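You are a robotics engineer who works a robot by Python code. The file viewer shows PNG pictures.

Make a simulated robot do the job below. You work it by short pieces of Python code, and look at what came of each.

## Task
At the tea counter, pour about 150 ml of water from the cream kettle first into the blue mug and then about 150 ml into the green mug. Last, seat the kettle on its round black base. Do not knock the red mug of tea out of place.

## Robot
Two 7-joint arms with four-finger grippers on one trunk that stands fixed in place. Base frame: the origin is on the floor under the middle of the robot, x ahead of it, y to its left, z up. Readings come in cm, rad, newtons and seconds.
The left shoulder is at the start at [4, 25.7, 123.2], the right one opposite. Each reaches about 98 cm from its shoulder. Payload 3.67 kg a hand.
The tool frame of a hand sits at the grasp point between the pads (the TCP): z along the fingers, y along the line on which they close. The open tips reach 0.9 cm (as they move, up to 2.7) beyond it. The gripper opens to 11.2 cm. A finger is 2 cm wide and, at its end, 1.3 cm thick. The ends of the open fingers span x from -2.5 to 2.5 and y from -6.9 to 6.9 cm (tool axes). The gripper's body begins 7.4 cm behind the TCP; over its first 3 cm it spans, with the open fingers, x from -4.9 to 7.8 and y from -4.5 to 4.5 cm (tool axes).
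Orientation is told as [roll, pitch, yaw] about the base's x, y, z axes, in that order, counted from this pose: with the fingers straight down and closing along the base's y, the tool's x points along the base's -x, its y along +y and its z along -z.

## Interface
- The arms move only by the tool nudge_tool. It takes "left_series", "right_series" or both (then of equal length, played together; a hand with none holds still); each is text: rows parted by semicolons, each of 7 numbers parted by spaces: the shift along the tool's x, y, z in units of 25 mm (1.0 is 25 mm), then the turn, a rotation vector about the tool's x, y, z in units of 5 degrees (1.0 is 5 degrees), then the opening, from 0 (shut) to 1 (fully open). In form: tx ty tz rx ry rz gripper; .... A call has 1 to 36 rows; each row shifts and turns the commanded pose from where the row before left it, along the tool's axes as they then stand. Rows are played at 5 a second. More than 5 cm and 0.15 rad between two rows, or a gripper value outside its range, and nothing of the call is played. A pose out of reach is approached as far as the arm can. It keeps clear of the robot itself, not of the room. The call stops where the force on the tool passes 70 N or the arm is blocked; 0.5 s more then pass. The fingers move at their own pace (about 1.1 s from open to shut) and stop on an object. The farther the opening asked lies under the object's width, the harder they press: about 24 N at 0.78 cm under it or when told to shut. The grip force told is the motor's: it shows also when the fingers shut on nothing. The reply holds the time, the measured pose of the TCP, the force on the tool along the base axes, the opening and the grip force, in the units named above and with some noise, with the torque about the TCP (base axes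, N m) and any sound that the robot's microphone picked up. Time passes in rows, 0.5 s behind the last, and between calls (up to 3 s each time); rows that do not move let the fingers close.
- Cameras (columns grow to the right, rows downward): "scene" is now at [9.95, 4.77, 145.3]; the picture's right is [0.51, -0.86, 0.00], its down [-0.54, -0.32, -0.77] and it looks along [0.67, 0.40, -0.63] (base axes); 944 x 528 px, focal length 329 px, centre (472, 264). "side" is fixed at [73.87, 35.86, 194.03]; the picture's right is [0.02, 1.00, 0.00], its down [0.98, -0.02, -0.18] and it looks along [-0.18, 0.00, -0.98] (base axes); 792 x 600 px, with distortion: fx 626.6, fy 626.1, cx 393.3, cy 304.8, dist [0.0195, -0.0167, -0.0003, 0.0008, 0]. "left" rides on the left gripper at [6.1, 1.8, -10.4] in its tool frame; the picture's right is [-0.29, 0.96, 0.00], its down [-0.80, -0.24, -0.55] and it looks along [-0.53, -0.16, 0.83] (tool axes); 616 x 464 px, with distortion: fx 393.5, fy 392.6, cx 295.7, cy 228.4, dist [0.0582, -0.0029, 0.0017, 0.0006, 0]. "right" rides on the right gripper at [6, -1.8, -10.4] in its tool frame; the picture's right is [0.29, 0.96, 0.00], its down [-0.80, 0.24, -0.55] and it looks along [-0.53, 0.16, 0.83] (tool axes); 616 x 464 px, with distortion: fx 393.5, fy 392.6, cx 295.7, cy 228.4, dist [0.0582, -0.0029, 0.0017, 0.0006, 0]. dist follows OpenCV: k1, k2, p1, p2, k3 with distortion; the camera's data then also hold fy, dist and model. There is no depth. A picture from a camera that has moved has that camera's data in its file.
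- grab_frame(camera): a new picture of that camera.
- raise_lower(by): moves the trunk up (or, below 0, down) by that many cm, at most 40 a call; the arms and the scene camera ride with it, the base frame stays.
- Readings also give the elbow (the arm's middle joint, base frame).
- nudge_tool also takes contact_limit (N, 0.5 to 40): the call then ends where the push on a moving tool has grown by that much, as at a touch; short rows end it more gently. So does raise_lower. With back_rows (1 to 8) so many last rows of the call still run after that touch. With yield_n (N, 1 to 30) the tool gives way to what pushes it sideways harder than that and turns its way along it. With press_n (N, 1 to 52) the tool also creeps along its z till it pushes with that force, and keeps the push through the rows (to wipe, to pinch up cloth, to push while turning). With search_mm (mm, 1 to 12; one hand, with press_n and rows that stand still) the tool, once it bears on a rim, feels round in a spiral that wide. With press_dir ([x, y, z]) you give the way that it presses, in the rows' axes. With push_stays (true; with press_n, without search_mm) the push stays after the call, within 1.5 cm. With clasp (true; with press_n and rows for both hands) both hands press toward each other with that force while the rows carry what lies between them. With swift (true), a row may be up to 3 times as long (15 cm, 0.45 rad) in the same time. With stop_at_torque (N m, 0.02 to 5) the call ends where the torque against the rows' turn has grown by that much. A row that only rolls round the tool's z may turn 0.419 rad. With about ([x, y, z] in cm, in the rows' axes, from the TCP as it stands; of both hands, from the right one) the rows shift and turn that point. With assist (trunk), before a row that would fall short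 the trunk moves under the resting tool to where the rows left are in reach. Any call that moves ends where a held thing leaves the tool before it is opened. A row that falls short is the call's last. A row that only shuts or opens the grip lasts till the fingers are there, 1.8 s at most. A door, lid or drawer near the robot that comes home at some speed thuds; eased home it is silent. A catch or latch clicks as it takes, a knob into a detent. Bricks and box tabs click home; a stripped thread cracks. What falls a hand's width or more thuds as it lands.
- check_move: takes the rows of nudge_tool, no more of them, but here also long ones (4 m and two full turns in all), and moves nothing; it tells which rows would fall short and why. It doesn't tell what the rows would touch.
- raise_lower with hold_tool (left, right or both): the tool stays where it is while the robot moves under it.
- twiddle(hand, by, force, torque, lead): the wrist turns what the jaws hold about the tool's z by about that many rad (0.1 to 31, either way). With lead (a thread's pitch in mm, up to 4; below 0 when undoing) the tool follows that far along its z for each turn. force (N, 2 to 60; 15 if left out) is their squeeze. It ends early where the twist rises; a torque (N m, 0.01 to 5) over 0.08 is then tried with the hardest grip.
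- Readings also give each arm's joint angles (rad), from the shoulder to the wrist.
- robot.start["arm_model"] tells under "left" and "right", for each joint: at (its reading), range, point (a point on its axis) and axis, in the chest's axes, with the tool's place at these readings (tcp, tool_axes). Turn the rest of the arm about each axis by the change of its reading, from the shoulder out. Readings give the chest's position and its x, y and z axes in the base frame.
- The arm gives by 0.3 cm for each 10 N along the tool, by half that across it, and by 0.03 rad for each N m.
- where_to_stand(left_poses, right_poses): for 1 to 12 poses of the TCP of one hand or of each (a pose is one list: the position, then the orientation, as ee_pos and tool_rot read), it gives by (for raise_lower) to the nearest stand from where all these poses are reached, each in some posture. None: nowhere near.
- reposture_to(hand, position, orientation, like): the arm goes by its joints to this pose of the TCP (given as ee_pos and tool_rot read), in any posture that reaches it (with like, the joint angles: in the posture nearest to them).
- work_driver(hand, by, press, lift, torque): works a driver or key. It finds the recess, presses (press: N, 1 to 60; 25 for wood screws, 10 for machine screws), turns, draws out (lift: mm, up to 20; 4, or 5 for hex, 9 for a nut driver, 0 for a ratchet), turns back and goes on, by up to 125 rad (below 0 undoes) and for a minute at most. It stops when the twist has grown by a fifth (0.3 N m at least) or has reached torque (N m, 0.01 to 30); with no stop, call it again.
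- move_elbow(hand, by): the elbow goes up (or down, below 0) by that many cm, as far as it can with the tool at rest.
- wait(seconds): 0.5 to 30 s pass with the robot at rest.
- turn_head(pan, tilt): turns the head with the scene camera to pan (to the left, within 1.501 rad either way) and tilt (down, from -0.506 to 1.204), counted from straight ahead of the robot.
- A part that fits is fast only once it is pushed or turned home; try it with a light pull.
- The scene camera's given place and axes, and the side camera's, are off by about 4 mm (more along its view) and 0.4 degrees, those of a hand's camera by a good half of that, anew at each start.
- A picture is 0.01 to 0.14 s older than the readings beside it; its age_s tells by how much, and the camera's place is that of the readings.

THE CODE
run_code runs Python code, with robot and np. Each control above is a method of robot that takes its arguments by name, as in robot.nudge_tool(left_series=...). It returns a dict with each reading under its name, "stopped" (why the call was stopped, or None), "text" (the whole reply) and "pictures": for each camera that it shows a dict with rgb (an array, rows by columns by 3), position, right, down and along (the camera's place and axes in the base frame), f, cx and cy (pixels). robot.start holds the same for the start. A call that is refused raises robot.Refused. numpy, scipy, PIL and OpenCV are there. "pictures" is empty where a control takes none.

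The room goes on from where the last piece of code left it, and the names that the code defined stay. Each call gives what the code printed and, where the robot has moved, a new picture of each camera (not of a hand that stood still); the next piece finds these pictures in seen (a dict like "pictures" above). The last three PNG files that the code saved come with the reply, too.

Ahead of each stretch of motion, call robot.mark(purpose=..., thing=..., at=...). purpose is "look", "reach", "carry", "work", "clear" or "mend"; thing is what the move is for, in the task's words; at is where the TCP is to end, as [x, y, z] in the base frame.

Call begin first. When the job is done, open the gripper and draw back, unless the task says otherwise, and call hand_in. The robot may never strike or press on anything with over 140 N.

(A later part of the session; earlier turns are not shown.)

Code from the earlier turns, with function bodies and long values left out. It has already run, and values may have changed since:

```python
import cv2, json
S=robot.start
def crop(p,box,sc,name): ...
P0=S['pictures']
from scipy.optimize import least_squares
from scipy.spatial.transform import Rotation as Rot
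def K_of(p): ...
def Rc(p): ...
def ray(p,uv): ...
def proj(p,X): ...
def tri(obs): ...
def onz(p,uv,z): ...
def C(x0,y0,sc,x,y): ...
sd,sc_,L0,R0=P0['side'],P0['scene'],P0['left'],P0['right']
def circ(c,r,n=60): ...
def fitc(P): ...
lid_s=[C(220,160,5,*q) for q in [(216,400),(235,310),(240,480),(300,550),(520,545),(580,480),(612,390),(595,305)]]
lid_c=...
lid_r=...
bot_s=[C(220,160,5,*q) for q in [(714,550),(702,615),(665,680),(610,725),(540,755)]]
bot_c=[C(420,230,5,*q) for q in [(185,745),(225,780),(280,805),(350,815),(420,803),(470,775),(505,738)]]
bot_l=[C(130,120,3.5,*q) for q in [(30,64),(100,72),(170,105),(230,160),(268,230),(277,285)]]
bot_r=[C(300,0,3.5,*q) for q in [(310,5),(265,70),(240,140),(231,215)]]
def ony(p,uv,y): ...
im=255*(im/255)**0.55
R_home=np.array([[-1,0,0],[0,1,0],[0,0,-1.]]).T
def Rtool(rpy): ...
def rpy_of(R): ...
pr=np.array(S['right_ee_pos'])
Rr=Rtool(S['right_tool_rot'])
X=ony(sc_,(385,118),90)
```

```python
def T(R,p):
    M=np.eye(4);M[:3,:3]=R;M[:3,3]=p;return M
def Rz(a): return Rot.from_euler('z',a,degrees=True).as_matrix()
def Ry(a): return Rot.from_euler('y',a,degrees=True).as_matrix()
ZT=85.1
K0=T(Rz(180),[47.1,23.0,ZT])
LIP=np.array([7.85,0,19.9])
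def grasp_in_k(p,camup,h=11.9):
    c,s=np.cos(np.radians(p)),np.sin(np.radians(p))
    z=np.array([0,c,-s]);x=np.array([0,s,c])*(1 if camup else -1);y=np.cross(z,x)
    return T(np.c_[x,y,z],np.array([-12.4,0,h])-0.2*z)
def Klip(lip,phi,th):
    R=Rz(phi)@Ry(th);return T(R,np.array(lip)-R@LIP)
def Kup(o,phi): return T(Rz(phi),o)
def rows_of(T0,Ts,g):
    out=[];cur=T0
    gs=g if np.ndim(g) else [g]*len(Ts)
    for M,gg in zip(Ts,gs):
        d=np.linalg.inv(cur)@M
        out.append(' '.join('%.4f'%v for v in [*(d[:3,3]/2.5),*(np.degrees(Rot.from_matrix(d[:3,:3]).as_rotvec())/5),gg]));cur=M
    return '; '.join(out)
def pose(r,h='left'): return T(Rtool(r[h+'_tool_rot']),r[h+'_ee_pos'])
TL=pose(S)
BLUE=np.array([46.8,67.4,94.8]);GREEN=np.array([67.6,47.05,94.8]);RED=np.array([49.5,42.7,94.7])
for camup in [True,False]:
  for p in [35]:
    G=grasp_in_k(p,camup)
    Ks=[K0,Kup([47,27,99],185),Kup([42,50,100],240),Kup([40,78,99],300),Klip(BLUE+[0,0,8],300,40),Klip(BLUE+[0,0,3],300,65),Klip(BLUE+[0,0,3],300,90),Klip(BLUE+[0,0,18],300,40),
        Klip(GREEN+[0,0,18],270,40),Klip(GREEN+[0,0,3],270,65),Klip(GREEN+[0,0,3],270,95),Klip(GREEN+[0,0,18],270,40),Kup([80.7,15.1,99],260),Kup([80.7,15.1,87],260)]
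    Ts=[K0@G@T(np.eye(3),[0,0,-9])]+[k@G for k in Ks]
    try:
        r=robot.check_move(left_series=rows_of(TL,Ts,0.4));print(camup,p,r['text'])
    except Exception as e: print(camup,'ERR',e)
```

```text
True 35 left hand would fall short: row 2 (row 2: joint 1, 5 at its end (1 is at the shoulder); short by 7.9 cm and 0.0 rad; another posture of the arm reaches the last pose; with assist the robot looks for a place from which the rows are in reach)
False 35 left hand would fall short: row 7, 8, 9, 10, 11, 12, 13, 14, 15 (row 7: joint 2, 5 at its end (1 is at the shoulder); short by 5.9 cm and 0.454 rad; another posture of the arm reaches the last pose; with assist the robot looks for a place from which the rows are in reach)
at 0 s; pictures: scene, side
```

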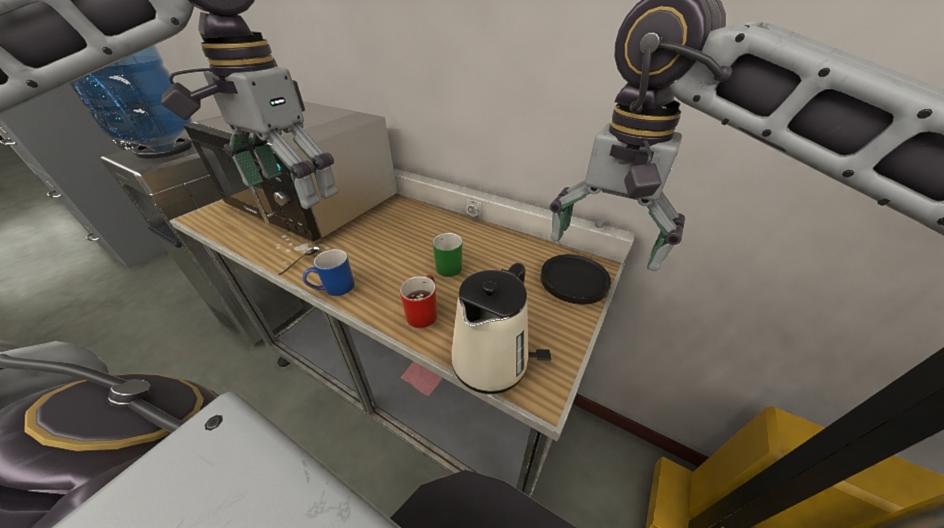

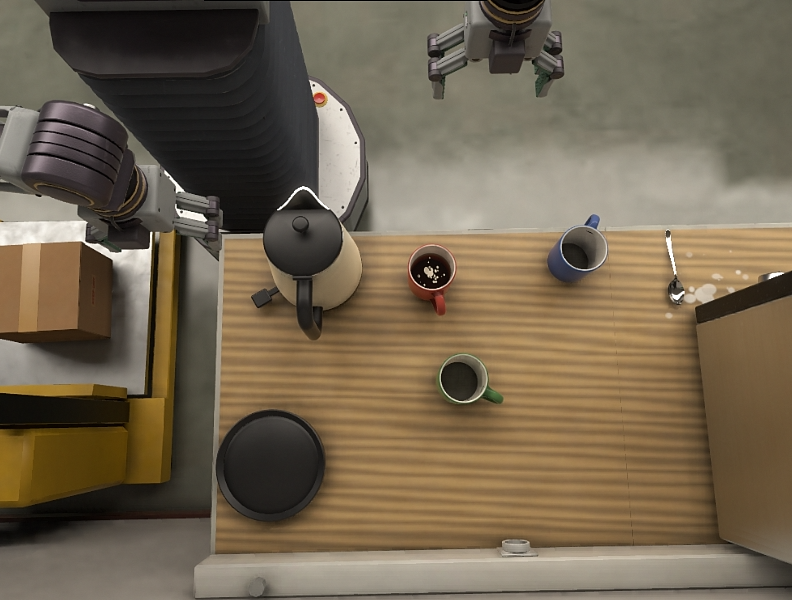

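```python
AM=S['arm_model']['left']
q0=np.array(AM['at']);rng=np.array(AM['range']);pts=np.array(AM['point']);axs=np.array(AM['axis']);axs/=np.linalg.norm(axs,axis=1)[:,None]
CH=T(np.array(S['chest axes']).T,S['chest position'])
TT0=T(np.array(AM['tool_axes']).T,AM['tcp'])
def rod(a,t):
    Kx=np.array([[0,-a[2],a[1]],[a[2],0,-a[0]],[-a[1],a[0],0]]);return np.eye(3)+np.sin(t)*Kx+(1-np.cos(t))*Kx@Kx
def fk(q,dz=0):
    M=CH.copy();M[2,3]+=dz;P=[];A=[]
    for i in range(7):
        P.append(M[:3,:3]@pts[i]+M[:3,3]);A.append(M[:3,:3]@axs[i])
        R=rod(axs[i],q[i]-q0[i]);M=M@T(R,pts[i]-R@pts[i])
    return M@TT0,np.array(P),np.array(A)
print(fk(q0)[0],fk(q0)[1][3])
mid=rng.mean(1);half=(rng[:,1]-rng[:,0])/2
def ik(M,q,it=15,k=0.02,dz=0):
    q=q.copy()
    for i in range(it):
        F,P,A=fk(q,dz);e=np.r_[(M[:3,3]-F[:3,3])/30,Rot.from_matrix(M[:3,:3]@F[:3,:3].T).as_rotvec()]
        J=np.r_[np.cross(A,F[:3,3]-P).T/30,A.T];Ji=J.T@np.linalg.inv(J@J.T+1e-4*np.eye(6))
        dq=Ji@e+((np.eye(7)-Ji@J)@(-k*((q-mid)/half)**5/half) if i<it-3 else 0)
        dq*=min(1,0.3/np.abs(dq).max());q=np.clip(q+dq,rng[:,0],rng[:,1])
    return q,np.linalg.norm(e)
def interp(A,B,n):
    rv=Rot.from_matrix(A[:3,:3].T@B[:3,:3]).as_rotvec()
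    return [T(A[:3,:3]@Rot.from_rotvec(rv*t).as_matrix(),A[:3,3]*(1-t)+B[:3,3]*t) for t in np.linspace(0,1,n+1)[1:]]
def sim(Ts,q,cur,n=12,k=0.05):
    for M in Ts:
        for m in interp(cur,M,n): q,e=ik(m,q,8,k)
        cur=M;F,P,A=fk(q);print(np.round(M[:3,3],1),np.round(q,2),'e%.3f'%e,'elb',np.round(P[3]),'wr',np.round(P[5]))
    return q
for camup in [True,False]:
    G=grasp_in_k(35,camup);print(camup)
    Ts=[K0@G@T(np.eye(3),[0,0,-9])]+[k@G for k in Ks]
    sim(Ts,q0,TL)
```

```text
[[ -1.     -0.      0.003  32.638]
 [ -0.      1.      0.001  48.135]
 [ -0.002   0.001  -1.    124.967]
 [  0.      0.      0.      1.   ]] [ -3.365  58.833 132.989]
True
[ 59.5  30.5 102.3] [-1.15  2.08  0.8   1.44  2.86 -1.16  1.39] e0.028 elb [ 22.  55. 129.] wr [ 60.  49. 115.]
[59.5 23.2 97.1] [-1.15  2.18  0.8   1.52  2.86 -0.96  1.36] e0.222 elb [ 25.  53. 130.] wr [ 60.  41. 115.]
[ 59.3  28.2 111. ] [-0.96  2.03  0.79  1.58  2.82 -1.11  1.63] e0.000 elb [ 20.  56. 131.] wr [ 58.  46. 124.]
[ 48.1  60.8 112. ] [-0.57  1.06  1.01  1.78  1.84 -1.26  2.4 ] e0.000 elb [ -3.  58. 110.] wr [ 32.  70. 125.]
[ 33.7  88.7 111. ] [-0.54  0.84  1.3   1.66  1.09 -1.18  2.94] e0.000 elb [ -6.  54. 105.] wr [ 18.  80. 124.]
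[ 36.4  85.1 109.8] [-0.4   0.69  1.05  1.93  0.41 -1.12  2.75] e0.000 elb [-4. 50. 99.] wr [ 25.  69. 120.]
[ 38.8  80.9 112.8] [-0.23  0.58  0.88  2.07 -0.04 -1.12  2.52] e0.000 elb [-1. 47. 95.] wr [ 29.  62. 118.]
[ 42.7  74.1 118. ] [-0.13  0.54  0.67  2.16 -0.43 -1.1   2.32] e0.000 elb [ 3. 45. 94.] wr [ 33.  54. 118.]
[ 36.4  85.1 119.8] [ 0.32  0.59  1.02  1.92  0.16 -1.47  2.25] e0.000 elb [14. 47. 97.] wr [ 25.  69. 130.]
[ 67.4  67.6 119.8] [ 0.69  0.48  0.45  1.61  0.23 -1.32  2.23] e0.000 elb [ 26.  43. 102.] wr [ 49.  59. 130.]
[ 67.4  62.8 112.8] [ 0.4   0.36  0.38  1.78 -0.03 -0.98  2.12] e0.000 elb [19. 39. 94.] wr [ 49.  51. 118.]
[ 67.4  53.1 118.7] [ 0.34  0.31  0.19  1.94 -0.44 -0.84  2.02] e0.000 elb [18. 37. 93.] wr [ 49.  40. 118.]
[ 67.4  67.6 119.8] [ 0.78  0.34  0.55  1.61  0.1  -1.34  2.08] e0.000 elb [ 29.  39. 102.] wr [ 49.  59. 130.]
[ 82.7  27.3 111. ] [ 0.86 -0.2   0.33  1.43 -0.03 -1.33  2.7 ] e0.000 elb [ 32.  20. 103.] wr [ 65.  30. 124.]
[82.7 27.3 99. ] [ 0.68 -0.14  0.28  1.38  0.09 -1.12  2.7 ] e0.000 elb [28. 22. 98.] wr [ 65.  30. 112.]
False
[ 59.5  30.5 102.3] [ 0.86  1.06 -0.78  1.45  2.16 -1.43 -1.35] e0.000 elb [ 20.  55. 112.] wr [ 60.  49. 115.]
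[59.5 23.2 97.1] [ 0.79  0.96 -0.81  1.51  2.07 -1.3  -1.31] e0.000 elb [ 21.  53. 109.] wr [ 60.  41. 110.]
[ 59.3  28.2 111. ] [ 0.92  1.08 -0.69  1.58  2.13 -1.41 -1.11] e0.000 elb [ 20.  56. 114.] wr [ 58.  46. 124.]
[ 48.1  60.8 112. ] [ 0.83  2.05 -1.08  1.78  2.78 -0.76 -1.26] e0.000 elb [ -5.  58. 133.] wr [ 32.  70. 125.]
[ 33.7  88.7 111. ] [ 0.79  2.27 -1.33  1.66  2.52 -0.24 -0.53] e0.000 elb [-10.  55. 138.] wr [ 18.  80. 124.]
[ 36.4  85.1 109.8] [-0.27  2.57 -1.04  1.93  2.84  0.52 -0.63] e0.084 elb [ 13.  47. 150.] wr [ 24.  69. 118.]
[ 38.8  80.9 112.8] [-0.27  2.57 -0.89  2.11  2.86  0.86 -1.33] e0.471 elb [ 13.  47. 150.] wr [ 27.  61. 115.]
[ 42.7  74.1 118. ] [ 1.52  1.95 -1.67  2.17  2.86  1.37 -3.  ] e0.232 elb [ -6.  60. 123.] wr [ 33.  54. 118.]
[ 36.4  85.1 119.8] [ 2.24  2.25 -1.75  2.17  2.86  1.19 -3.  ] e1.065 elb [-11.  55. 111.] wr [ 23.  61. 130.]
[ 67.4  67.6 119.8] [ 2.66  1.56 -2.51  1.9   2.86  0.96 -2.91] e1.208 elb [  7.  61. 124.] wr [ 46.  51. 130.]
[ 67.4  62.8 112.8] [ 2.11  1.45 -2.27  1.84  2.86  0.91 -2.75] e0.546 elb [ 11.  60. 125.] wr [ 49.  49. 118.]
[ 67.4  53.1 118.7] [ 1.56  1.36 -1.69  1.94  2.86  1.2  -3.  ] e0.146 elb [ 14.  59. 123.] wr [ 49.  40. 118.]
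[ 67.4  67.6 119.8] [ 1.38  1.55 -1.23  1.89  2.86  0.95 -2.95] e1.203 elb [  8.  61. 123.] wr [ 46.  51. 130.]
[ 82.7  27.3 111. ] [ 0.76  0.    0.1   1.54  2.86  1.28 -3.  ] e0.610 elb [ 30.  26. 100.] wr [ 62.  30. 124.]
[82.7 27.3 99. ] [ 0.59  0.1   0.    1.49  2.86  1.06 -3.  ] e0.612 elb [26. 29. 96.] wr [ 62.  30. 113.]
at 0 s; pictures: none, as the robot has not moved
```

```python
G=grasp_in_k(35,True)
TG=K0@G;TP=TG@T(np.eye(3),[0,0,-8])
qp,e=ik(TP,np.array([0.5,0.9,-0.3,1.45,1.8,-1.43,1.79]),30,0.02);print(qp,e,fk(qp)[1][3])
off0=TL[:3,3]-fk(q0)[0][:3,3]
way=[]
for t in np.linspace(0,1,7)[1:]:
    M=fk(q0*(1-t)+qp*t)[0];M[:3,3]+=off0*(1-t);M[:3,:3]=Rot.from_matrix(M[:3,:3]).as_matrix();way.append(M);print(M[:3,3],M[:3,2],M[:3,0])
way[-1]=TP
Ts=way+[k@G for k in Ks]
r=robot.check_move(left_series=rows_of(TL,Ts,0.4));print(r['text'],r.keys())
sim(Ts,q0,TL,6)
```

```text
[ 0.634  0.852 -0.373  1.455  1.887 -1.6    1.882] 1.5027492873106224e-13 [ 20.568  51.412 105.554]
[ 38.788  47.197 122.42 ] [ 0.042 -0.156 -0.987] [-0.976 -0.217 -0.007]
[ 44.021  45.343 119.499] [ 0.06  -0.315 -0.947] [-0.901 -0.425  0.084]
[ 48.865  42.77  115.895] [ 0.06  -0.467 -0.882] [-0.768 -0.586  0.258]
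[ 53.175  39.379 111.648] [ 0.046 -0.605 -0.795] [-0.57  -0.669  0.476]
[ 56.782  35.061 106.86 ] [ 0.025 -0.723 -0.69 ] [-0.31  -0.662  0.682]
[ 59.5    29.717 101.703] [-0.    -0.819 -0.574] [-0.    -0.574  0.819]
every row is in reach dict_keys(['stopped', 'text', 'every row is in reach', 'pictures'])
[ 38.8  47.2 122.4] [ 0.65  1.87 -0.27  1.97  2.1  -1.74  0.56] e0.000 elb [  1.  60. 133.] wr [ 38.  51. 144.]
[ 44.   45.3 119.5] [ 0.34  1.77 -0.05  1.86  2.13 -1.64  0.78] e0.000 elb [  5.  60. 131.] wr [ 43.  52. 140.]
[ 48.9  42.8 115.9] [-0.09  1.85  0.19  1.76  2.32 -1.44  0.92] e0.000 elb [  8.  59. 133.] wr [ 48.  53. 135.]
[ 53.2  39.4 111.6] [-0.46  1.94  0.35  1.66  2.55 -1.28  1.04] e0.000 elb [ 13.  58. 134.] wr [ 52.  53. 129.]
[ 56.8  35.1 106.9] [-0.79  2.03  0.52  1.56  2.77 -1.18  1.17] e0.000 elb [ 18.  56. 133.] wr [ 56.  51. 122.]
[ 59.5  29.7 101.7] [-1.15  2.09  0.8   1.46  2.86 -1.13  1.39] e0.044 elb [ 23.  55. 129.] wr [ 60.  48. 116.]
[59.5 23.2 97.1] [-1.15  2.18  0.8   1.52  2.86 -0.96  1.36] e0.222 elb [ 25.  53. 130.] wr [ 60.  41. 115.]
[ 59.3  28.2 111. ] [-0.96  2.03  0.79  1.58  2.82 -1.11  1.63] e0.000 elb [ 20.  56. 131.] wr [ 58.  46. 124.]
[ 48.1  60.8 112. ] [-0.57  1.06  1.01  1.78  1.84 -1.26  2.4 ] e0.000 elb [ -3.  58. 110.] wr [ 32.  70. 125.]
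[ 33.7  88.7 111. ] [-0.62  0.85  1.31  1.66  1.13 -1.14  2.96] e0.000 elb [ -7.  54. 106.] wr [ 18.  80. 124.]
[ 36.4  85.1 109.8] [-0.57  0.77  1.09  1.93  0.45 -1.07  2.89] e0.000 elb [ -7.  52. 103.] wr [ 25.  69. 120.]
[ 38.8  80.9 112.8] [-0.45  0.72  0.91  2.07  0.01 -1.12  2.74] e0.000 elb [ -5.  51. 100.] wr [ 29.  62. 118.]
[ 42.7  74.1 118. ] [-0.36  0.76  0.69  2.16 -0.36 -1.2   2.58] e0.000 elb [ -2.  51. 100.] wr [ 33.  54. 118.]
[ 36.4  85.1 119.8] [ 0.03  0.72  1.04  1.92  0.33 -1.42  2.49] e0.000 elb [ 6. 51. 99.] wr [ 25.  69. 130.]
[ 67.4  67.6 119.8] [ 0.55  0.8   0.24  1.61  0.47 -1.21  2.52] e0.000 elb [ 19.  51. 104.] wr [ 49.  59. 130.]
[ 67.4  62.8 112.8] [ 0.29  0.68  0.2   1.78  0.04 -0.98  2.48] e0.000 elb [15. 48. 98.] wr [ 49.  51. 118.]
[ 67.4  53.1 118.7] [ 0.3   0.63  0.02  1.94 -0.42 -0.96  2.35] e0.000 elb [15. 46. 97.] wr [ 49.  40. 118.]
[ 67.4  67.6 119.8] [ 0.64  0.58  0.38  1.61  0.3  -1.29  2.32] e0.000 elb [ 24.  46. 102.] wr [ 49.  59. 130.]
[ 82.7  27.3 111. ] [ 0.82 -0.03  0.14  1.43  0.14 -1.32  2.86] e0.000 elb [ 32.  25. 102.] wr [ 65.  30. 124.]
[82.7 27.3 99. ] [ 0.66 -0.06  0.18  1.38  0.15 -1.11  2.78] e0.000 elb [28. 24. 97.] wr [ 65.  30. 112.]
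at 0 s; pictures: scene, side
```

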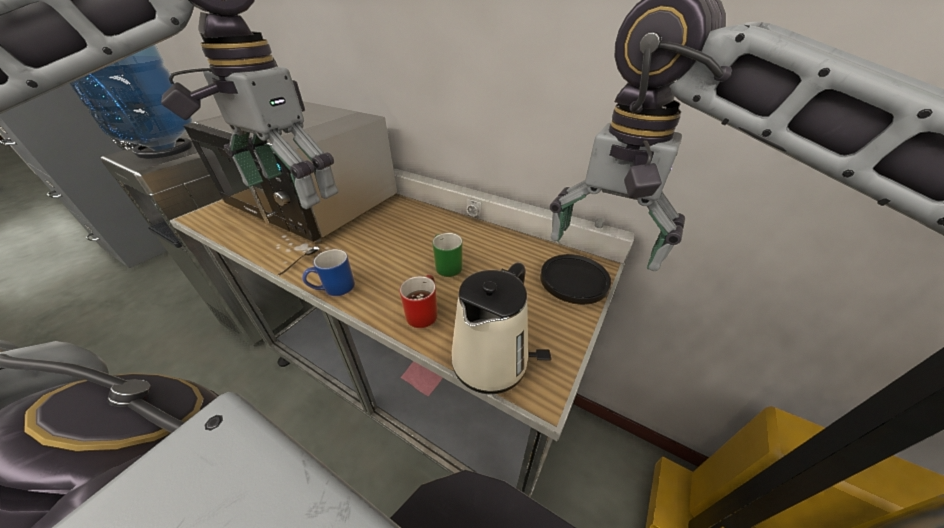

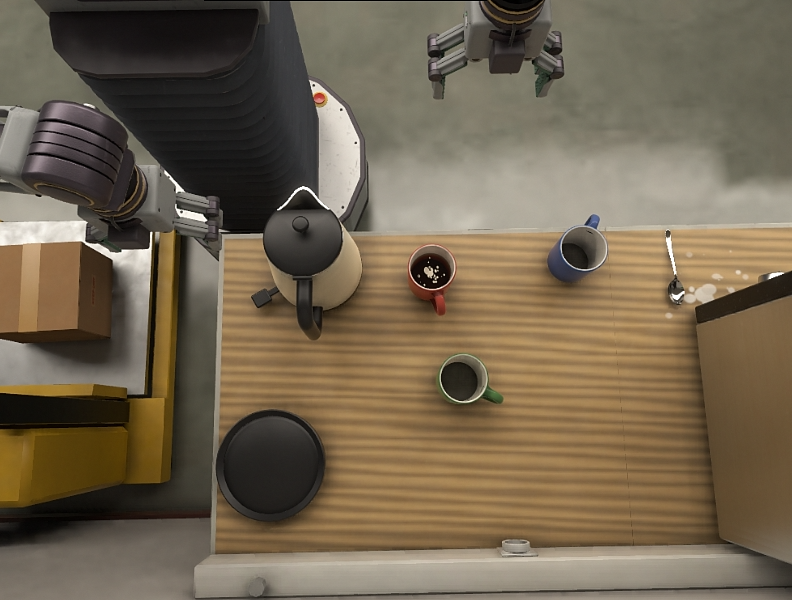

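```python
def ease(n,a=0.25):
    t=np.linspace(0,1,2001);v=np.minimum(1,np.minimum(t,1-t)/a);v=0.5-0.5*np.cos(np.pi*v);s=np.cumsum(v);s=(s-s[0])/(s[-1]-s[0])
    return np.interp(np.linspace(0,1,n+1)[1:],t,s)
def maxstep(T0,Ts):
    a=b=0
    for M in Ts:
        d=np.linalg.inv(T0)@M;a=max(a,np.linalg.norm(d[:3,3]));b=max(b,Rot.from_matrix(d[:3,:3]).magnitude());T0=M
    return round(a,2),round(b,3)
path=[]
ss=ease(17)
for t in ss:
    M=fk(q0*(1-t)+qp*t)[0];M[:3,3]+=off0*(1-t);M[:3,:3]=Rot.from_matrix(M[:3,:3]).as_matrix();path.append(M)
path[-1]=TP
print(maxstep(TL,path))
chk=robot.check_move(left_series=rows_of(TL,path+[k@G for k in Ks],0.4))['text'];print(chk)
CMD=TL.copy();LOG=[]
def go(Ts,g,show=True,**kw):
    global CMD,last
    r=robot.nudge_tool(left_series=rows_of(CMD,Ts,g),**kw);CMD=Ts[-1].copy();last=r;LOG.append(r)
    M=pose(r)
    if show: print(r['text']);print('err',M[:3,3]-CMD[:3,3],np.degrees(Rot.from_matrix(M[:3,:3]@CMD[:3,:3].T).as_rotvec()))
    return r
if 'every row' in chk:
    robot.mark(purpose='reach',thing='cream kettle',at=list(map(float,TG[:3,3])))
    r=go(path,list(1-0.6*np.minimum(1,ss/0.8)))
```

```text
(np.float64(3.57), 0.162)
every row is in reach
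Traceback (most recent call last):
  File "code9", line 26, in <module>
    r=go(path,list(1-0.6*np.minimum(1,ss/0.8)))
  File "code9", line 20, in go
    r=robot.nudge_tool(left_series=rows_of(CMD,Ts,g),**kw);CMD=Ts[-1].copy();last=r;LOG.append(r)
Refused: row 10 steps farther than a row can; nothing moved
at 0 s; pictures: scene, side
```

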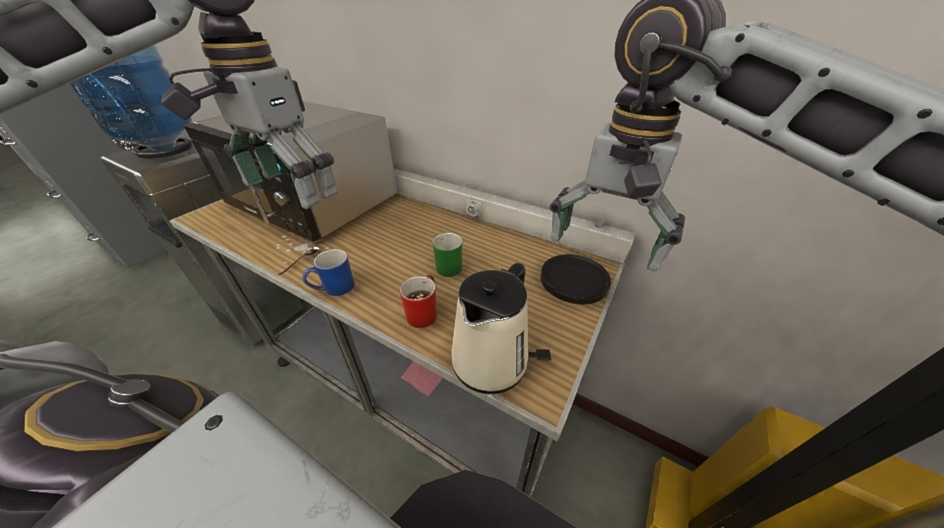

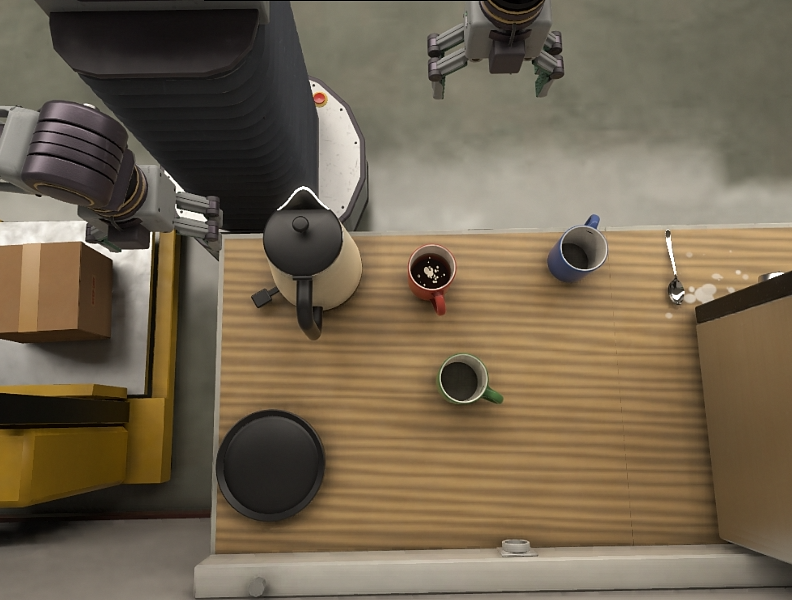

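```python
path=[]
ss=ease(20)
for t in ss:
    M=fk(q0*(1-t)+qp*t)[0];M[:3,3]+=off0*(1-t);M[:3,:3]=Rot.from_matrix(M[:3,:3]).as_matrix();path.append(M)
path[-1]=TP
print(maxstep(TL,path))
chk=robot.check_move(left_series=rows_of(TL,path+[k@G for k in Ks],0.4))['text'];print(chk)
if 'every row' in chk:
    robot.mark(purpose='reach',thing='cream kettle',at=list(map(float,TG[:3,3])))
    r=go(path+[TP]*3,list(1-0.6*np.minimum(1,ss/0.8))+[0.4]*3)
```

```text
(np.float64(3.02), 0.137)
every row is in reach
t: 5.8
left_ee_pos: [59.28, 29.49, 101.98]
left_tool_rot: [-0.006, 0.953, 1.572]
left_wrist_force: [-0.3, -0.1, -0.4]
left_mean force: [-0.04, -0.05, 0.21]
left_torque: [0.03, -0.04, 0.02]
left_opening: 4.41
left_grasp_force: 0.1
left_joint angles: [-1.141, 2.059, 0.798, 1.504, 2.852, -1.112, 1.421]
left_elbow: [21.87, 55.7, 128.83]
right_ee_pos: [50.19, 8.02, 119.51]
right_tool_rot: [-0.002, 0.003, -0.002]
right_wrist_force: [0.3, 0.5, 1.2]
right_mean force: [0.01, -0.03, -0.07]
right_torque: [0.03, 0.01, 0.04]
right_opening: 11.21
right_grasp_force: 0.2
right_joint angles: [1.749, 0.18, -1.325, 1.497, -1.412, 1.855, -1.778]
right_elbow: [38.46, -29.06, 130.41]
left joints allow a turn about the tool's z of: [4.363, -1.571]
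trunk travel left (down, up): [-35.3, 16.1]
chest position: [0.68, 0.15, 123.06]
chest axes: [[1.0, 0.0, -0.0049], [0.0, 1.0, -0.002], [0.0049, 0.002, 1.0]]
head pan, tilt: [0.538, 0.681]
err [-0.22  -0.227  0.277] [ 0.397 -0.198  0.35 ]
at 6 s; pictures: scene, left, side
```

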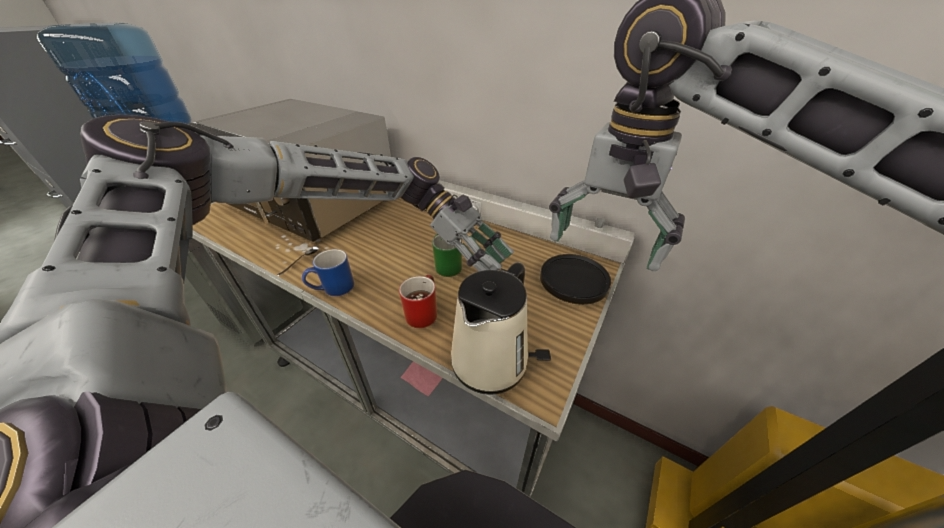

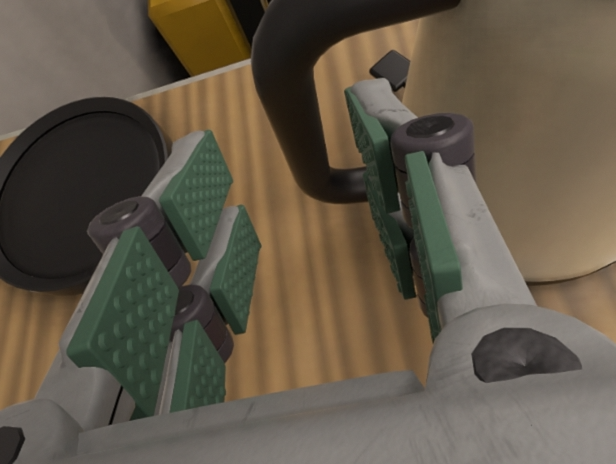

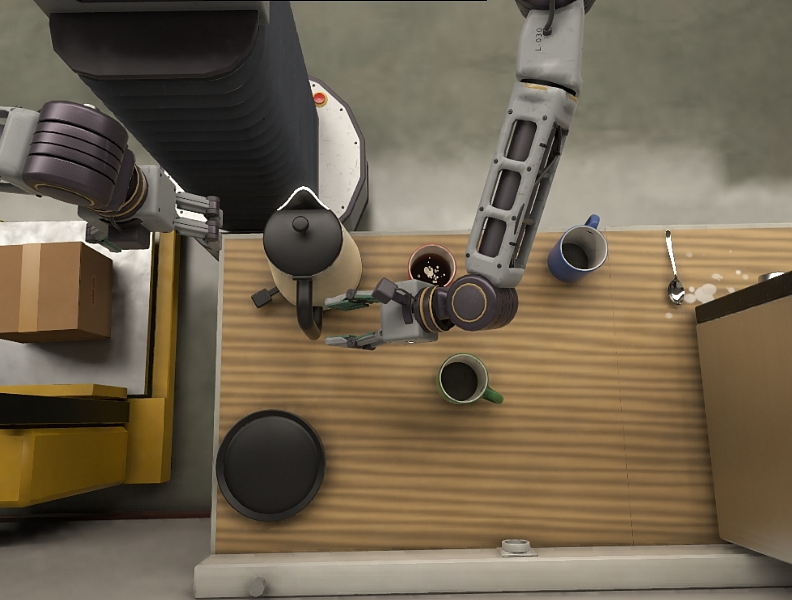

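```python
P1=dict(seen);L1=P1['left']
print({k:v for k,v in L1.items() if k!='rgb'})
q=np.array(last['left_joint angles'])
M=fk(q)[0]
prev=None
for i in range(60):
    F,P,A=fk(q);J=np.r_[np.cross(A,F[:3,3]-P).T/30,A.T];n=np.linalg.svd(J)[2][-1]
    if prev is None: n*=np.sign(n[0])
    else: n*=np.sign(n@prev)
    prev=n;q,e=ik(M,q+0.08*n,3,0)
    if i%4==0: print(np.round(q,2),np.round(P[3],1),round(e,4))
crop(L1,(230,0,480,230),4,'a.png')
```

```text
{'position': array([ 57.33,  34.64, 113.03]), 'right': array([-0.958,  0.161, -0.238]), 'down': array([ 0.236,  0.914, -0.329]), 'along': array([ 0.164, -0.371, -0.914]), 'f': 393.5, 'cx': 295.7, 'cy': 228.4, 'fy': 392.6, 'dist': array([ 0.058, -0.003,  0.002,  0.001,  0.   ]), 'model': 'radial', 'age_s': 0.103}
[-1.11  2.07  0.76  1.5   2.86 -1.11  1.4 ] [ 21.7  55.7 128.8] 0.0243
[-1.09  2.08  0.72  1.5   2.86 -1.11  1.39] [ 22.   55.3 129.8] 0.063
[-1.09  2.08  0.72  1.5   2.86 -1.1   1.39] [ 22.   55.3 129.8] 0.0644
[-1.09  2.08  0.72  1.5   2.86 -1.1   1.39] [ 22.   55.3 129.8] 0.0645
[-1.09  2.08  0.72  1.5   2.86 -1.1   1.39] [ 22.   55.3 129.8] 0.0645
[-1.09  2.08  0.72  1.5   2.86 -1.1   1.39] [ 22.   55.3 129.8] 0.0645
[-1.09  2.08  0.72  1.5   2.86 -1.1   1.39] [ 22.   55.3 129.8] 0.0645
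[-1.09  2.08  0.72  1.5   2.86 -1.1   1.39] [ 22.   55.3 129.8] 0.0645
[-1.09  2.08  0.72  1.5   2.86 -1.1   1.39] [ 22.   55.3 129.8] 0.0645
[-1.09  2.08  0.72  1.5   2.86 -1.1   1.39] [ 22.   55.3 129.8] 0.0645
[-1.09  2.08  0.72  1.5   2.86 -1.1   1.39] [ 22.   55.3 129.8] 0.0645
[-1.09  2.08  0.72  1.5   2.86 -1.1   1.39] [ 22.   55.3 129.8] 0.0645
[-1.09  2.08  0.72  1.5   2.86 -1.1   1.39] [ 22.   55.3 129.8] 0.0645
[-1.09  2.08  0.72  1.5   2.86 -1.1   1.39] [ 22.   55.3 129.8] 0.0645
[-1.09  2.08  0.72  1.5   2.86 -1.1   1.39] [ 22.   55.3 129.8] 0.0645
at 6 s; pictures: a.png
```

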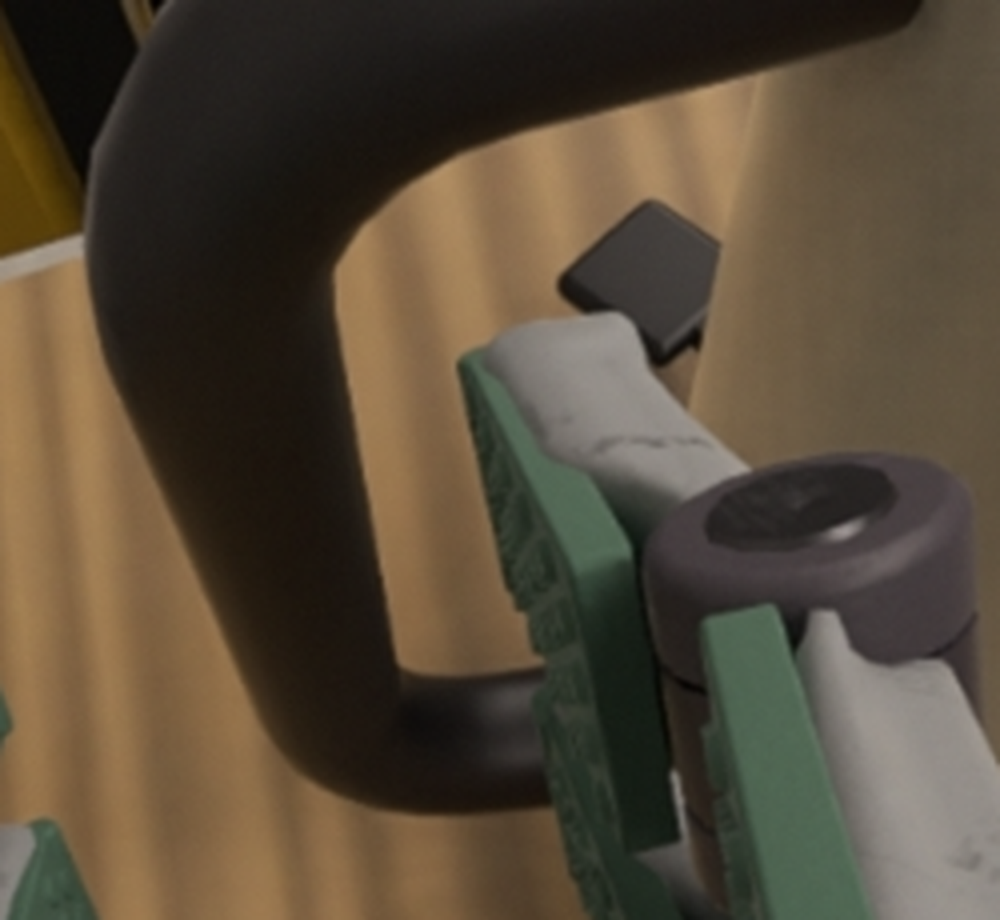

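```python
q=np.array(last['left_joint angles'])
M=fk(q)[0]
rng_save=rng.copy();rng[:,0]=-9;rng[:,1]=9
for sg in [1,-1]:
    q=np.array(last['left_joint angles']);prev=None
    for i in range(50):
        F,P,A=fk(q);J=np.r_[np.cross(A,F[:3,3]-P).T/30,A.T];n=np.linalg.svd(J)[2][-1]
        if prev is None: n*=sg*np.sign(n[0])
        else: n*=np.sign(n@prev)
        prev=n;q,e=ik(M,q+0.1*n,3,0)
        if i%4==0: print(sg,np.round(q,2),np.round(P[3],1),round(e,4))
rng[:]=rng_save
# handle fit: silhouette rays tangent to cylinders
vb=[(L1,C(230,0,4,*u)) for u in [(125,400),(170,510),(215,610),(260,710),(342,340),(360,450),(378,550),(393,640)]]+[(R0,C(370,110,7,*u)) for u in [(185,610),(240,725),(295,840),(320,555),(375,635),(430,715)]]
tb=[(L1,C(230,0,4,*u)) for u in [(560,123),(660,96),(760,71)]]+[(R0,C(370,110,7,*u)) for u in [(480,685),(535,580),(590,480)]]+[(sd,C(220,160,5,*u)) for u in [(385,630),(384,740),(461,630),(463,720)]]
def ld(p,uv,c,a):
    v=ray(p,uv);n=np.cross(v,a);n/=np.linalg.norm(n);return abs((np.array(p['position'])-c)@n)
s=least_squares(lambda x:[ld(p,u,np.array([x[0],x[1],96]),np.array([0,0,1.]))-x[2] for p,u in vb],[59.5,23,1.1]);print(s.x,s.fun)
s=least_squares(lambda x:[ld(p,u,np.array([56,x[0],x[1]]),np.array([1,0,0.]))-x[2] for p,u in tb],[23,102.5,1.1]);print(s.x,s.fun)
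print(robot.check_move(left_series=rows_of(CMD,interp(CMD,TG,8),0.4))['text'])
```

```text
1 [-1.1   2.08  0.73  1.5   2.9  -1.1   1.39] [ 21.7  55.7 128.8] 0.0
1 [-0.95  2.19  0.48  1.5   3.1  -1.09  1.26] [ 22.9  54.  132.4] 0.0
1 [-0.86  2.34  0.26  1.5   3.34 -1.1   1.1 ] [ 24.5  51.3 136.2] 0.0
1 [-0.83  2.51  0.07  1.5   3.6  -1.15  0.94] [ 26.5  47.4 139.4] 0.0
1 [-0.83  2.7  -0.11  1.5   3.85 -1.24  0.79] [ 28.8  42.5 141.7] 0.0
1 [-0.87  2.89 -0.28  1.5   4.09 -1.37  0.67] [ 31.2  36.9 142.5] 0.0
1 [-0.95  3.08 -0.47  1.5   4.32 -1.53  0.58] [ 33.5  30.9 141.7] 0.0
1 [-1.06  3.25 -0.67  1.5   4.53 -1.7   0.53] [ 35.4  25.2 139.1] 0.0
1 [-1.2   3.39 -0.88  1.5   4.74 -1.87  0.52] [ 36.7  20.4 135.1] 0.0
1 [-1.36  3.49 -1.11  1.5   4.95 -2.04  0.54] [ 37.4  17.  130.1] 0.0
1 [-1.54  3.55 -1.34  1.5   5.16 -2.18  0.6 ] [ 37.4  14.9 124.9] 0.0
1 [-1.71  3.57 -1.57  1.5   5.4  -2.3   0.7 ] [ 37.   14.  119.7] 0.0
1 [-1.87  3.56 -1.77  1.5   5.65 -2.39  0.83] [ 36.3  14.2 115. ] 0.0
-1 [-1.19  2.04  0.87  1.5   2.81 -1.12  1.45] [ 21.7  55.7 128.8] 0.0
-1 [-1.39  1.98  1.15  1.5   2.66 -1.16  1.54] [ 20.9  56.6 125.6] 0.0
-1 [-1.62  1.96  1.45  1.5   2.53 -1.2   1.62] [ 20.3  57.  122.7] 0.0
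-1 [-1.85  1.96  1.74  1.5   2.42 -1.25  1.68] [ 19.9  57.1 119.9] 0.0
-1 [-2.07  1.99  2.04  1.5   2.3  -1.3   1.74] [ 19.5  56.8 117. ] 0.0
-1 [-2.28  2.06  2.33  1.5   2.17 -1.38  1.8 ] [ 19.4  56.  113.8] 0.0
-1 [-2.45  2.16  2.61  1.5   2.01 -1.49  1.87] [ 19.4  54.5 109.8] 0.0
-1 [-2.56  2.32  2.86  1.5   1.83 -1.63  1.92] [ 19.9  51.7 105.4] 0.0
-1 [-2.6   2.52  3.08  1.5   1.62 -1.81  1.95] [ 21.   47.4 101.1] 0.0
-1 [-2.59  2.72  3.27  1.5   1.4  -1.99  1.94] [22.7 41.9 98.1] 0.0
-1 [-2.55  2.91  3.45  1.5   1.17 -2.15  1.88] [24.9 36.  96.7] 0.0
-1 [-2.48  3.08  3.61  1.5   0.91 -2.3   1.78] [27.2 30.5 97. ] 0.0
-1 [-2.39  3.22  3.77  1.5   0.63 -2.4   1.63] [29.3 25.8 98.6] 0.0
[59.293 22.701  1.117] [-0.11   0.005  0.085  0.186  0.298  0.142 -0.012 -0.198 -0.001 -0.056 -0.101 -0.207 -0.075  0.043]
[ 22.957 102.845   1.137] [-0.099 -0.049  0.016 -0.009  0.053  0.087 -0.054 -0.05   0.019  0.086]
left hand would fall short: row 1, 3, 5, 7 (row 1: joint 1, 5 at its end (1 is at the shoulder); short by 0.9 cm and 0.0 rad; another posture of the arm reaches the last pose; with assist the robot looks for a place from which the rows are in reach)
at 6 s; pictures: scene, side
```

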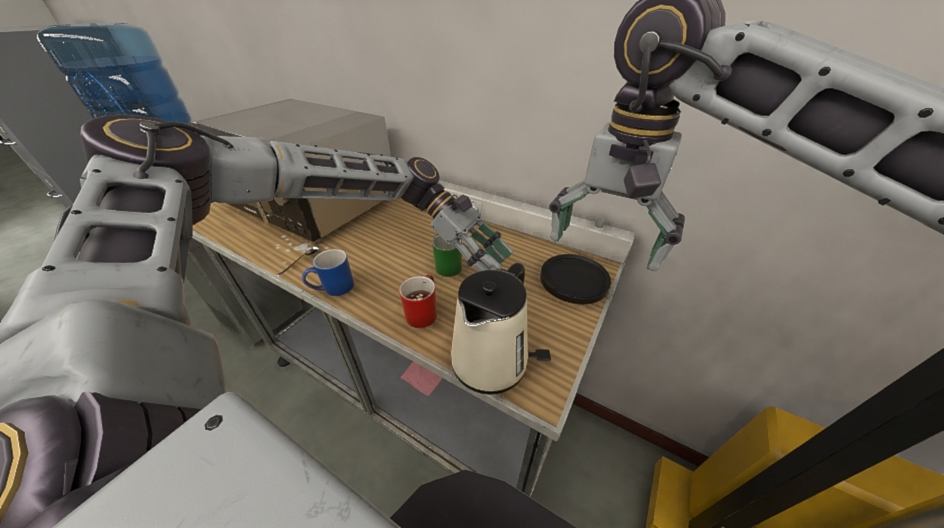

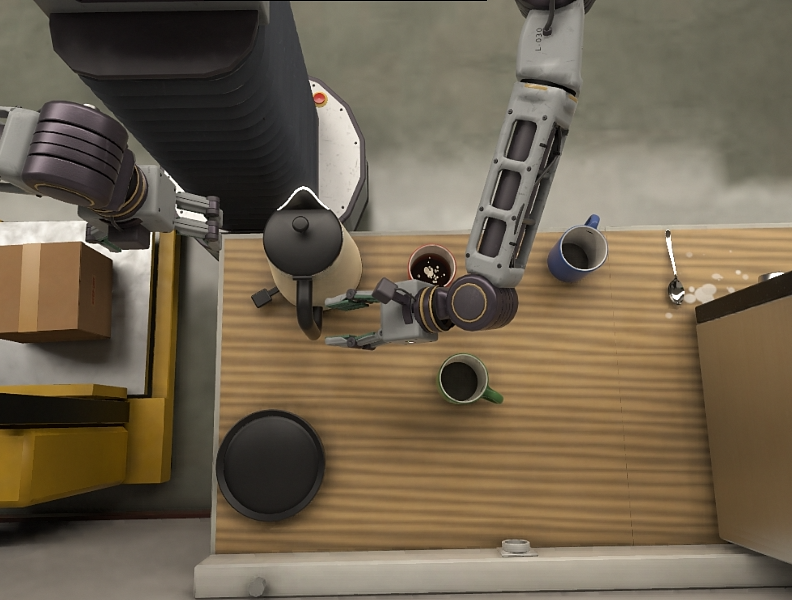

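```python
qn=np.array(last['left_joint angles'])
def margin_branch(M,qs,dz=0):
    rng[:,0]=-9;rng[:,1]=9
    qq,e=ik(M,qs,20,0,dz);best=(-9,None)
    for sg in [1,-1]:
        q=qq.copy();prev=None
        for i in range(25):
            m=np.min(np.minimum(q-rng_save[:,0],rng_save[:,1]-q))
            if m>best[0]:best=(m,q.copy())
            F,P,A=fk(q,dz);J=np.r_[np.cross(A,F[:3,3]-P).T/30,A.T];n=np.linalg.svd(J)[2][-1]
            n*= sg*np.sign(n[2]) if prev is None else np.sign(n@prev)
            prev=n;q,e=ik(M,q+0.04*n,3,0,dz)
    rng[:]=rng_save
    return best
for dz in [0,-5,-10]:
  for p in [35,40,45,50]:
    print(dz,p,margin_branch(K0@grasp_in_k(p,True,11.2),qn,dz))
for t in np.linspace(0,1,7):
    F,P,A=fk(qn*(1-t)+qp*t);print(F[:3,3],P[5])
```

```text
0 35 (np.float64(-0.1050068863865321), array([-1.257,  2.199,  0.779,  1.501,  2.967, -0.963,  1.33 ]))
0 40 (np.float64(-0.048834241007581713), array([-1.187,  2.229,  0.718,  1.529,  2.911, -0.928,  1.394]))
0 45 (np.float64(0.017135759183683152), array([-1.135,  2.255,  0.682,  1.554,  2.835, -0.9  ,  1.474]))
0 50 (np.float64(0.07754622304737602), array([-1.074,  2.299,  0.625,  1.577,  2.785, -0.874,  1.539]))
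-5 35 (np.float64(-0.03416464378983308), array([-1.186,  2.153,  0.825,  1.543,  2.894, -1.004,  1.448]))
-5 40 (np.float64(0.024804326421100864), array([-1.116,  2.184,  0.765,  1.565,  2.838, -0.98 ,  1.508]))
-5 45 (np.float64(0.08603553527634222), array([-1.066,  2.211,  0.731,  1.585,  2.764, -0.964,  1.583]))
-5 50 (np.float64(0.1462975067850103), array([-1.006,  2.255,  0.676,  1.603,  2.715, -0.947,  1.642]))
-10 35 (np.float64(0.024061506353048934), array([-1.128,  2.118,  0.881,  1.567,  2.835, -1.055,  1.559]))
-10 40 (np.float64(0.0818270555773899), array([-1.059,  2.15 ,  0.823,  1.583,  2.781, -1.041,  1.615]))
-10 45 (np.float64(0.14066836260429394), array([-1.011,  2.178,  0.792,  1.598,  2.71 , -1.036,  1.682]))
-10 50 (np.float64(0.19727719870229077), array([-0.951,  2.222,  0.737,  1.611,  2.665, -1.028,  1.734]))
[ 58.792  29.533 102.41 ] [ 58.528  47.583 115.245]
[ 56.871  41.948 105.679] [ 53.502  58.532 119.972]
[ 53.436  49.806 105.743] [ 48.09   65.812 120.092]
[ 51.309  52.035 103.071] [ 45.369  68.498 116.647]
[52.123 48.637 99.954] [ 47.059  66.189 112.48 ]
[55.491 40.629 99.015] [ 52.645  59.064 110.96 ]
[ 59.5    29.717 101.703] [ 59.505  47.861 114.409]
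at 6 s; pictures: none, as the robot has not moved
```

```python
def f(x):
    a=np.array([x[3],0,1.]);a/=np.linalg.norm(a)
    return [ld(p,u,np.array([x[0],x[1],96]),a)-x[2] for p,u in vb]
s=least_squares(f,[59.5,23,1.1,0]);print(s.x,s.fun)
for y in [22.7,23]:
    print(y,[np.round(ony(L1,C(230,0,4,*u),y),2) for u in [(233,370),(265,480),(296,580),(326,675)]])
def grasp_in_k2(p,h,d):
    c,s=np.cos(np.radians(p)),np.sin(np.radians(p))
    z=np.array([0,c,-s]);x=np.array([0,s,c]);y=np.cross(z,x)
    return T(np.c_[x,y,z],np.array([-d,0,h]))
K0=T(Rz(180),[47.1,22.9,ZT])
G=grasp_in_k2(47,11.1,12.25);TG=K0@G
mid1=TG@T(np.eye(3),[0,0,-4.5])
cur=pose(last)
def bez(A,B,Cc,n):
    out=[];rv=Rot.from_matrix(A[:3,:3].T@Cc[:3,:3]).as_rotvec()
    for t in ease(n):
        u=min(1,t/0.6);u=u*(2-u)
        out.append(T(A[:3,:3]@Rot.from_rotvec(rv*u).as_matrix(),(1-t)**2*A[:3,3]+2*t*(1-t)*B[:3,3]+t*t*Cc[:3,3]))
    return out
app=bez(cur,TG@T(np.eye(3),[0,0,-6]),TG,11)
print(maxstep(cur,app))
print(robot.check_move(left_series=rows_of(cur,app+[k@G for k in Ks[1:]],0.4))['text'])
_=sim(app+[k@G for k in Ks[1:]],qn,cur,6)
```

```text
[59.305 22.654  1.123 -0.053] [ 0.064  0.075  0.037 -0.011  0.136  0.081  0.04  -0.024 -0.125 -0.051  0.015 -0.105 -0.077 -0.054]
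22.7 [array([59.1 , 22.7 , 99.27]), array([59.23, 22.7 , 97.27]), array([59.35, 22.7 , 95.03]), array([59.48, 22.7 , 92.38])]
23 [array([59.05, 23.  , 99.61]), array([59.18, 23.  , 97.67]), array([59.3 , 23.  , 95.48]), array([59.43, 23.  , 92.9 ])]
(np.float64(1.28), 0.06)
every row is in reach
[ 59.3  29.4 101.9] [-1.15  2.08  0.79  1.48  2.86 -1.11  1.41] e0.002 elb [ 22.  55. 129.] wr [ 59.  47. 115.]
[ 59.3  29.1 101.7] [-1.11  2.1   0.75  1.5   2.84 -1.09  1.44] e0.000 elb [ 23.  55. 130.] wr [ 59.  46. 115.]
[ 59.3  28.4 101.3] [-1.09  2.13  0.73  1.52  2.8  -1.06  1.48] e0.000 elb [ 23.  54. 130.] wr [ 59.  45. 116.]
[ 59.3  27.7 100.8] [-1.08  2.15  0.72  1.54  2.76 -1.04  1.52] e0.000 elb [ 23.  54. 131.] wr [ 59.  44. 116.]
[ 59.3  27.  100.2] [-1.08  2.16  0.72  1.55  2.73 -1.01  1.55] e0.000 elb [ 24.  54. 131.] wr [ 59.  42. 116.]
[59.3 26.2 99.5] [-1.09  2.18  0.73  1.56  2.71 -0.99  1.56] e0.000 elb [ 24.  53. 131.] wr [ 59.  41. 116.]
[59.3 25.3 98.7] [-1.11  2.19  0.73  1.56  2.71 -0.97  1.56] e0.000 elb [ 25.  53. 131.] wr [ 59.  40. 115.]
[59.3 24.4 97.8] [-1.13  2.2   0.74  1.57  2.72 -0.94  1.56] e0.000 elb [ 25.  53. 131.] wr [ 59.  40. 114.]
[59.3 23.6 96.9] [-1.15  2.22  0.75  1.57  2.72 -0.92  1.56] e0.001 elb [ 26.  52. 130.] wr [ 59.  39. 113.]
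[59.3 23.  96.3] [-1.15  2.24  0.73  1.57  2.74 -0.9   1.55] e0.006 elb [ 26.  52. 130.] wr [ 59.  38. 113.]
[59.4 22.9 96.2] [-1.15  2.24  0.73  1.57  2.75 -0.89  1.54] e0.005 elb [ 26.  52. 131.] wr [ 59.  38. 113.]
[ 59.2  28.1 110.1] [-0.86  2.1   0.71  1.61  2.67 -1.09  1.77] e0.000 elb [ 20.  55. 134.] wr [ 58.  43. 126.]
[ 48.1  60.6 111.1] [-0.37  1.09  0.88  1.77  1.64 -1.47  2.52] e0.000 elb [  1.  58. 109.] wr [ 35.  68. 127.]
[ 33.9  88.6 110.1] [-0.46  0.94  1.25  1.56  1.03 -1.41  2.96] e0.000 elb [ -3.  56. 106.] wr [ 21.  81. 126.]
[ 36.3  85.6 109. ] [-0.51  0.87  1.02  1.88  0.39 -1.31  2.96] e0.000 elb [ -5.  54. 104.] wr [ 28.  69. 121.]
[ 38.6  81.7 112.3] [-0.43  0.85  0.82  2.   -0.06 -1.37  2.87] e0.000 elb [ -3.  54. 103.] wr [ 33.  61. 119.]
[ 42.4  75.  117.9] [-0.33  0.93  0.57  2.08 -0.44 -1.47  2.74] e0.000 elb [ -0.  55. 104.] wr [ 37.  53. 118.]
[ 36.3  85.6 119. ] [ 0.11  0.8   0.94  1.85  0.18 -1.59  2.55] e0.000 elb [  8.  53. 101.] wr [ 28.  69. 131.]
[ 67.6  68.1 119. ] [ 0.69  0.78  0.12  1.53  0.31 -1.4   2.58] e0.000 elb [ 22.  51. 106.] wr [ 52.  58. 131.]
[ 67.6  63.5 112.3] [ 0.4   0.71  0.06  1.72 -0.12 -1.18  2.62] e0.000 elb [ 17.  49. 100.] wr [ 52.  49. 119.]
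[ 67.6  54.1 118.6] [ 0.41  0.67 -0.14  1.85 -0.61 -1.17  2.53] e0.000 elb [18. 47. 99.] wr [ 52.  38. 117.]
[ 67.6  68.1 119. ] [ 0.76  0.55  0.31  1.53  0.09 -1.44  2.37] e0.000 elb [ 26.  45. 104.] wr [ 52.  58. 131.]
[ 82.8  27.2 110.1] [ 0.95 -0.05  0.16  1.28  0.04 -1.49  2.86] e0.000 elb [ 34.  24. 105.] wr [ 68.  30. 126.]
[82.8 27.2 98.1] [ 0.78 -0.07  0.19  1.25  0.04 -1.29  2.81] e0.000 elb [ 31.  24. 100.] wr [ 68.  30. 114.]
at 6 s; pictures: scene, side
```

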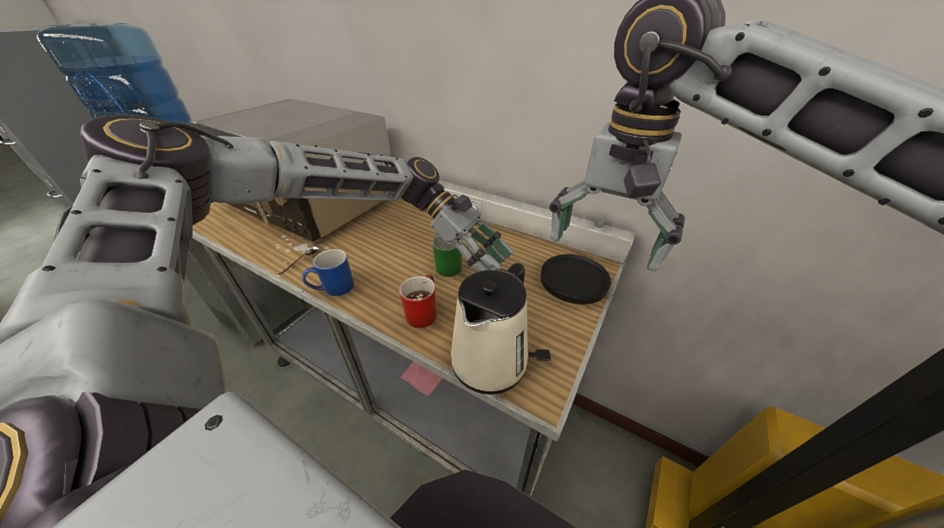

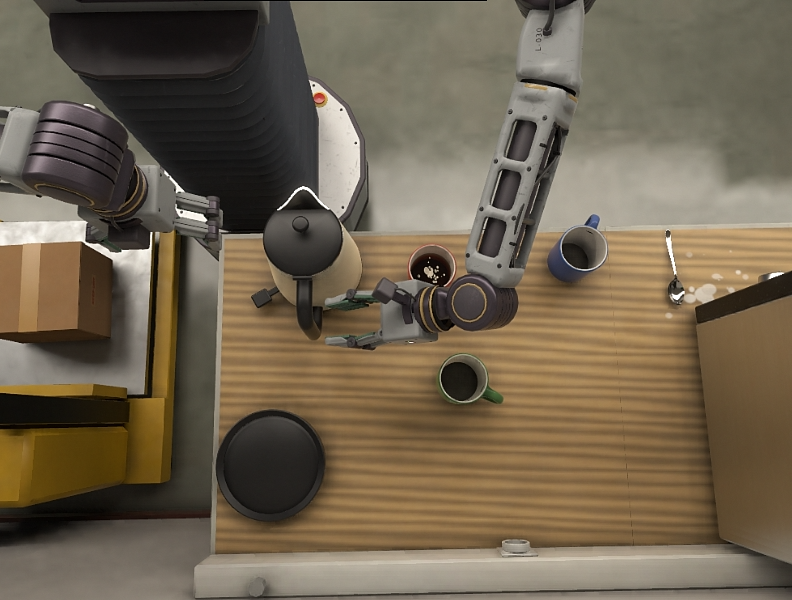

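```python
CMD=cur.copy()
robot.mark(purpose='reach',thing='cream kettle',at=list(map(float,TG[:3,3])))
r=go(app,0.4,contact_limit=8)
```

```text
t: 10.6
left_ee_pos: [59.39, 23.05, 96.24]
left_tool_rot: [0.004, 0.76, 1.568]
left_wrist_force: [0.0, 0.6, -0.5]
left_torque: [-0.01, 0.0, -0.01]
left_opening: 4.41
left_grasp_force: 0.0
left_joint angles: [-1.148, 2.218, 0.738, 1.593, 2.726, -0.895, 1.553]
left_elbow: [25.87, 52.43, 130.59]
right_ee_pos: [50.17, 8.02, 119.51]
right_tool_rot: [-0.002, 0.003, -0.002]
right_wrist_force: [0.5, -0.4, 0.5]
right_torque: [0.05, 0.01, 0.0]
right_opening: 11.21
right_grasp_force: 0.1
right_joint angles: [1.749, 0.18, -1.325, 1.497, -1.412, 1.855, -1.778]
right_elbow: [38.13, -28.8, 130.4]
left joints allow a turn about the tool's z of: [4.538, -1.396]
trunk travel left (down, up): [-35.3, 16.1]
chest position: [0.68, 0.11, 123.06]
chest axes: [[1.0, 0.0, -0.005], [0.0, 1.0, -0.0017], [0.005, 0.0017, 1.0]]
head pan, tilt: [0.538, 0.681]
err [0.04 0.15 0.04] [-0.545  0.168 -0.317]
at 11 s; pictures: scene, left, side
```

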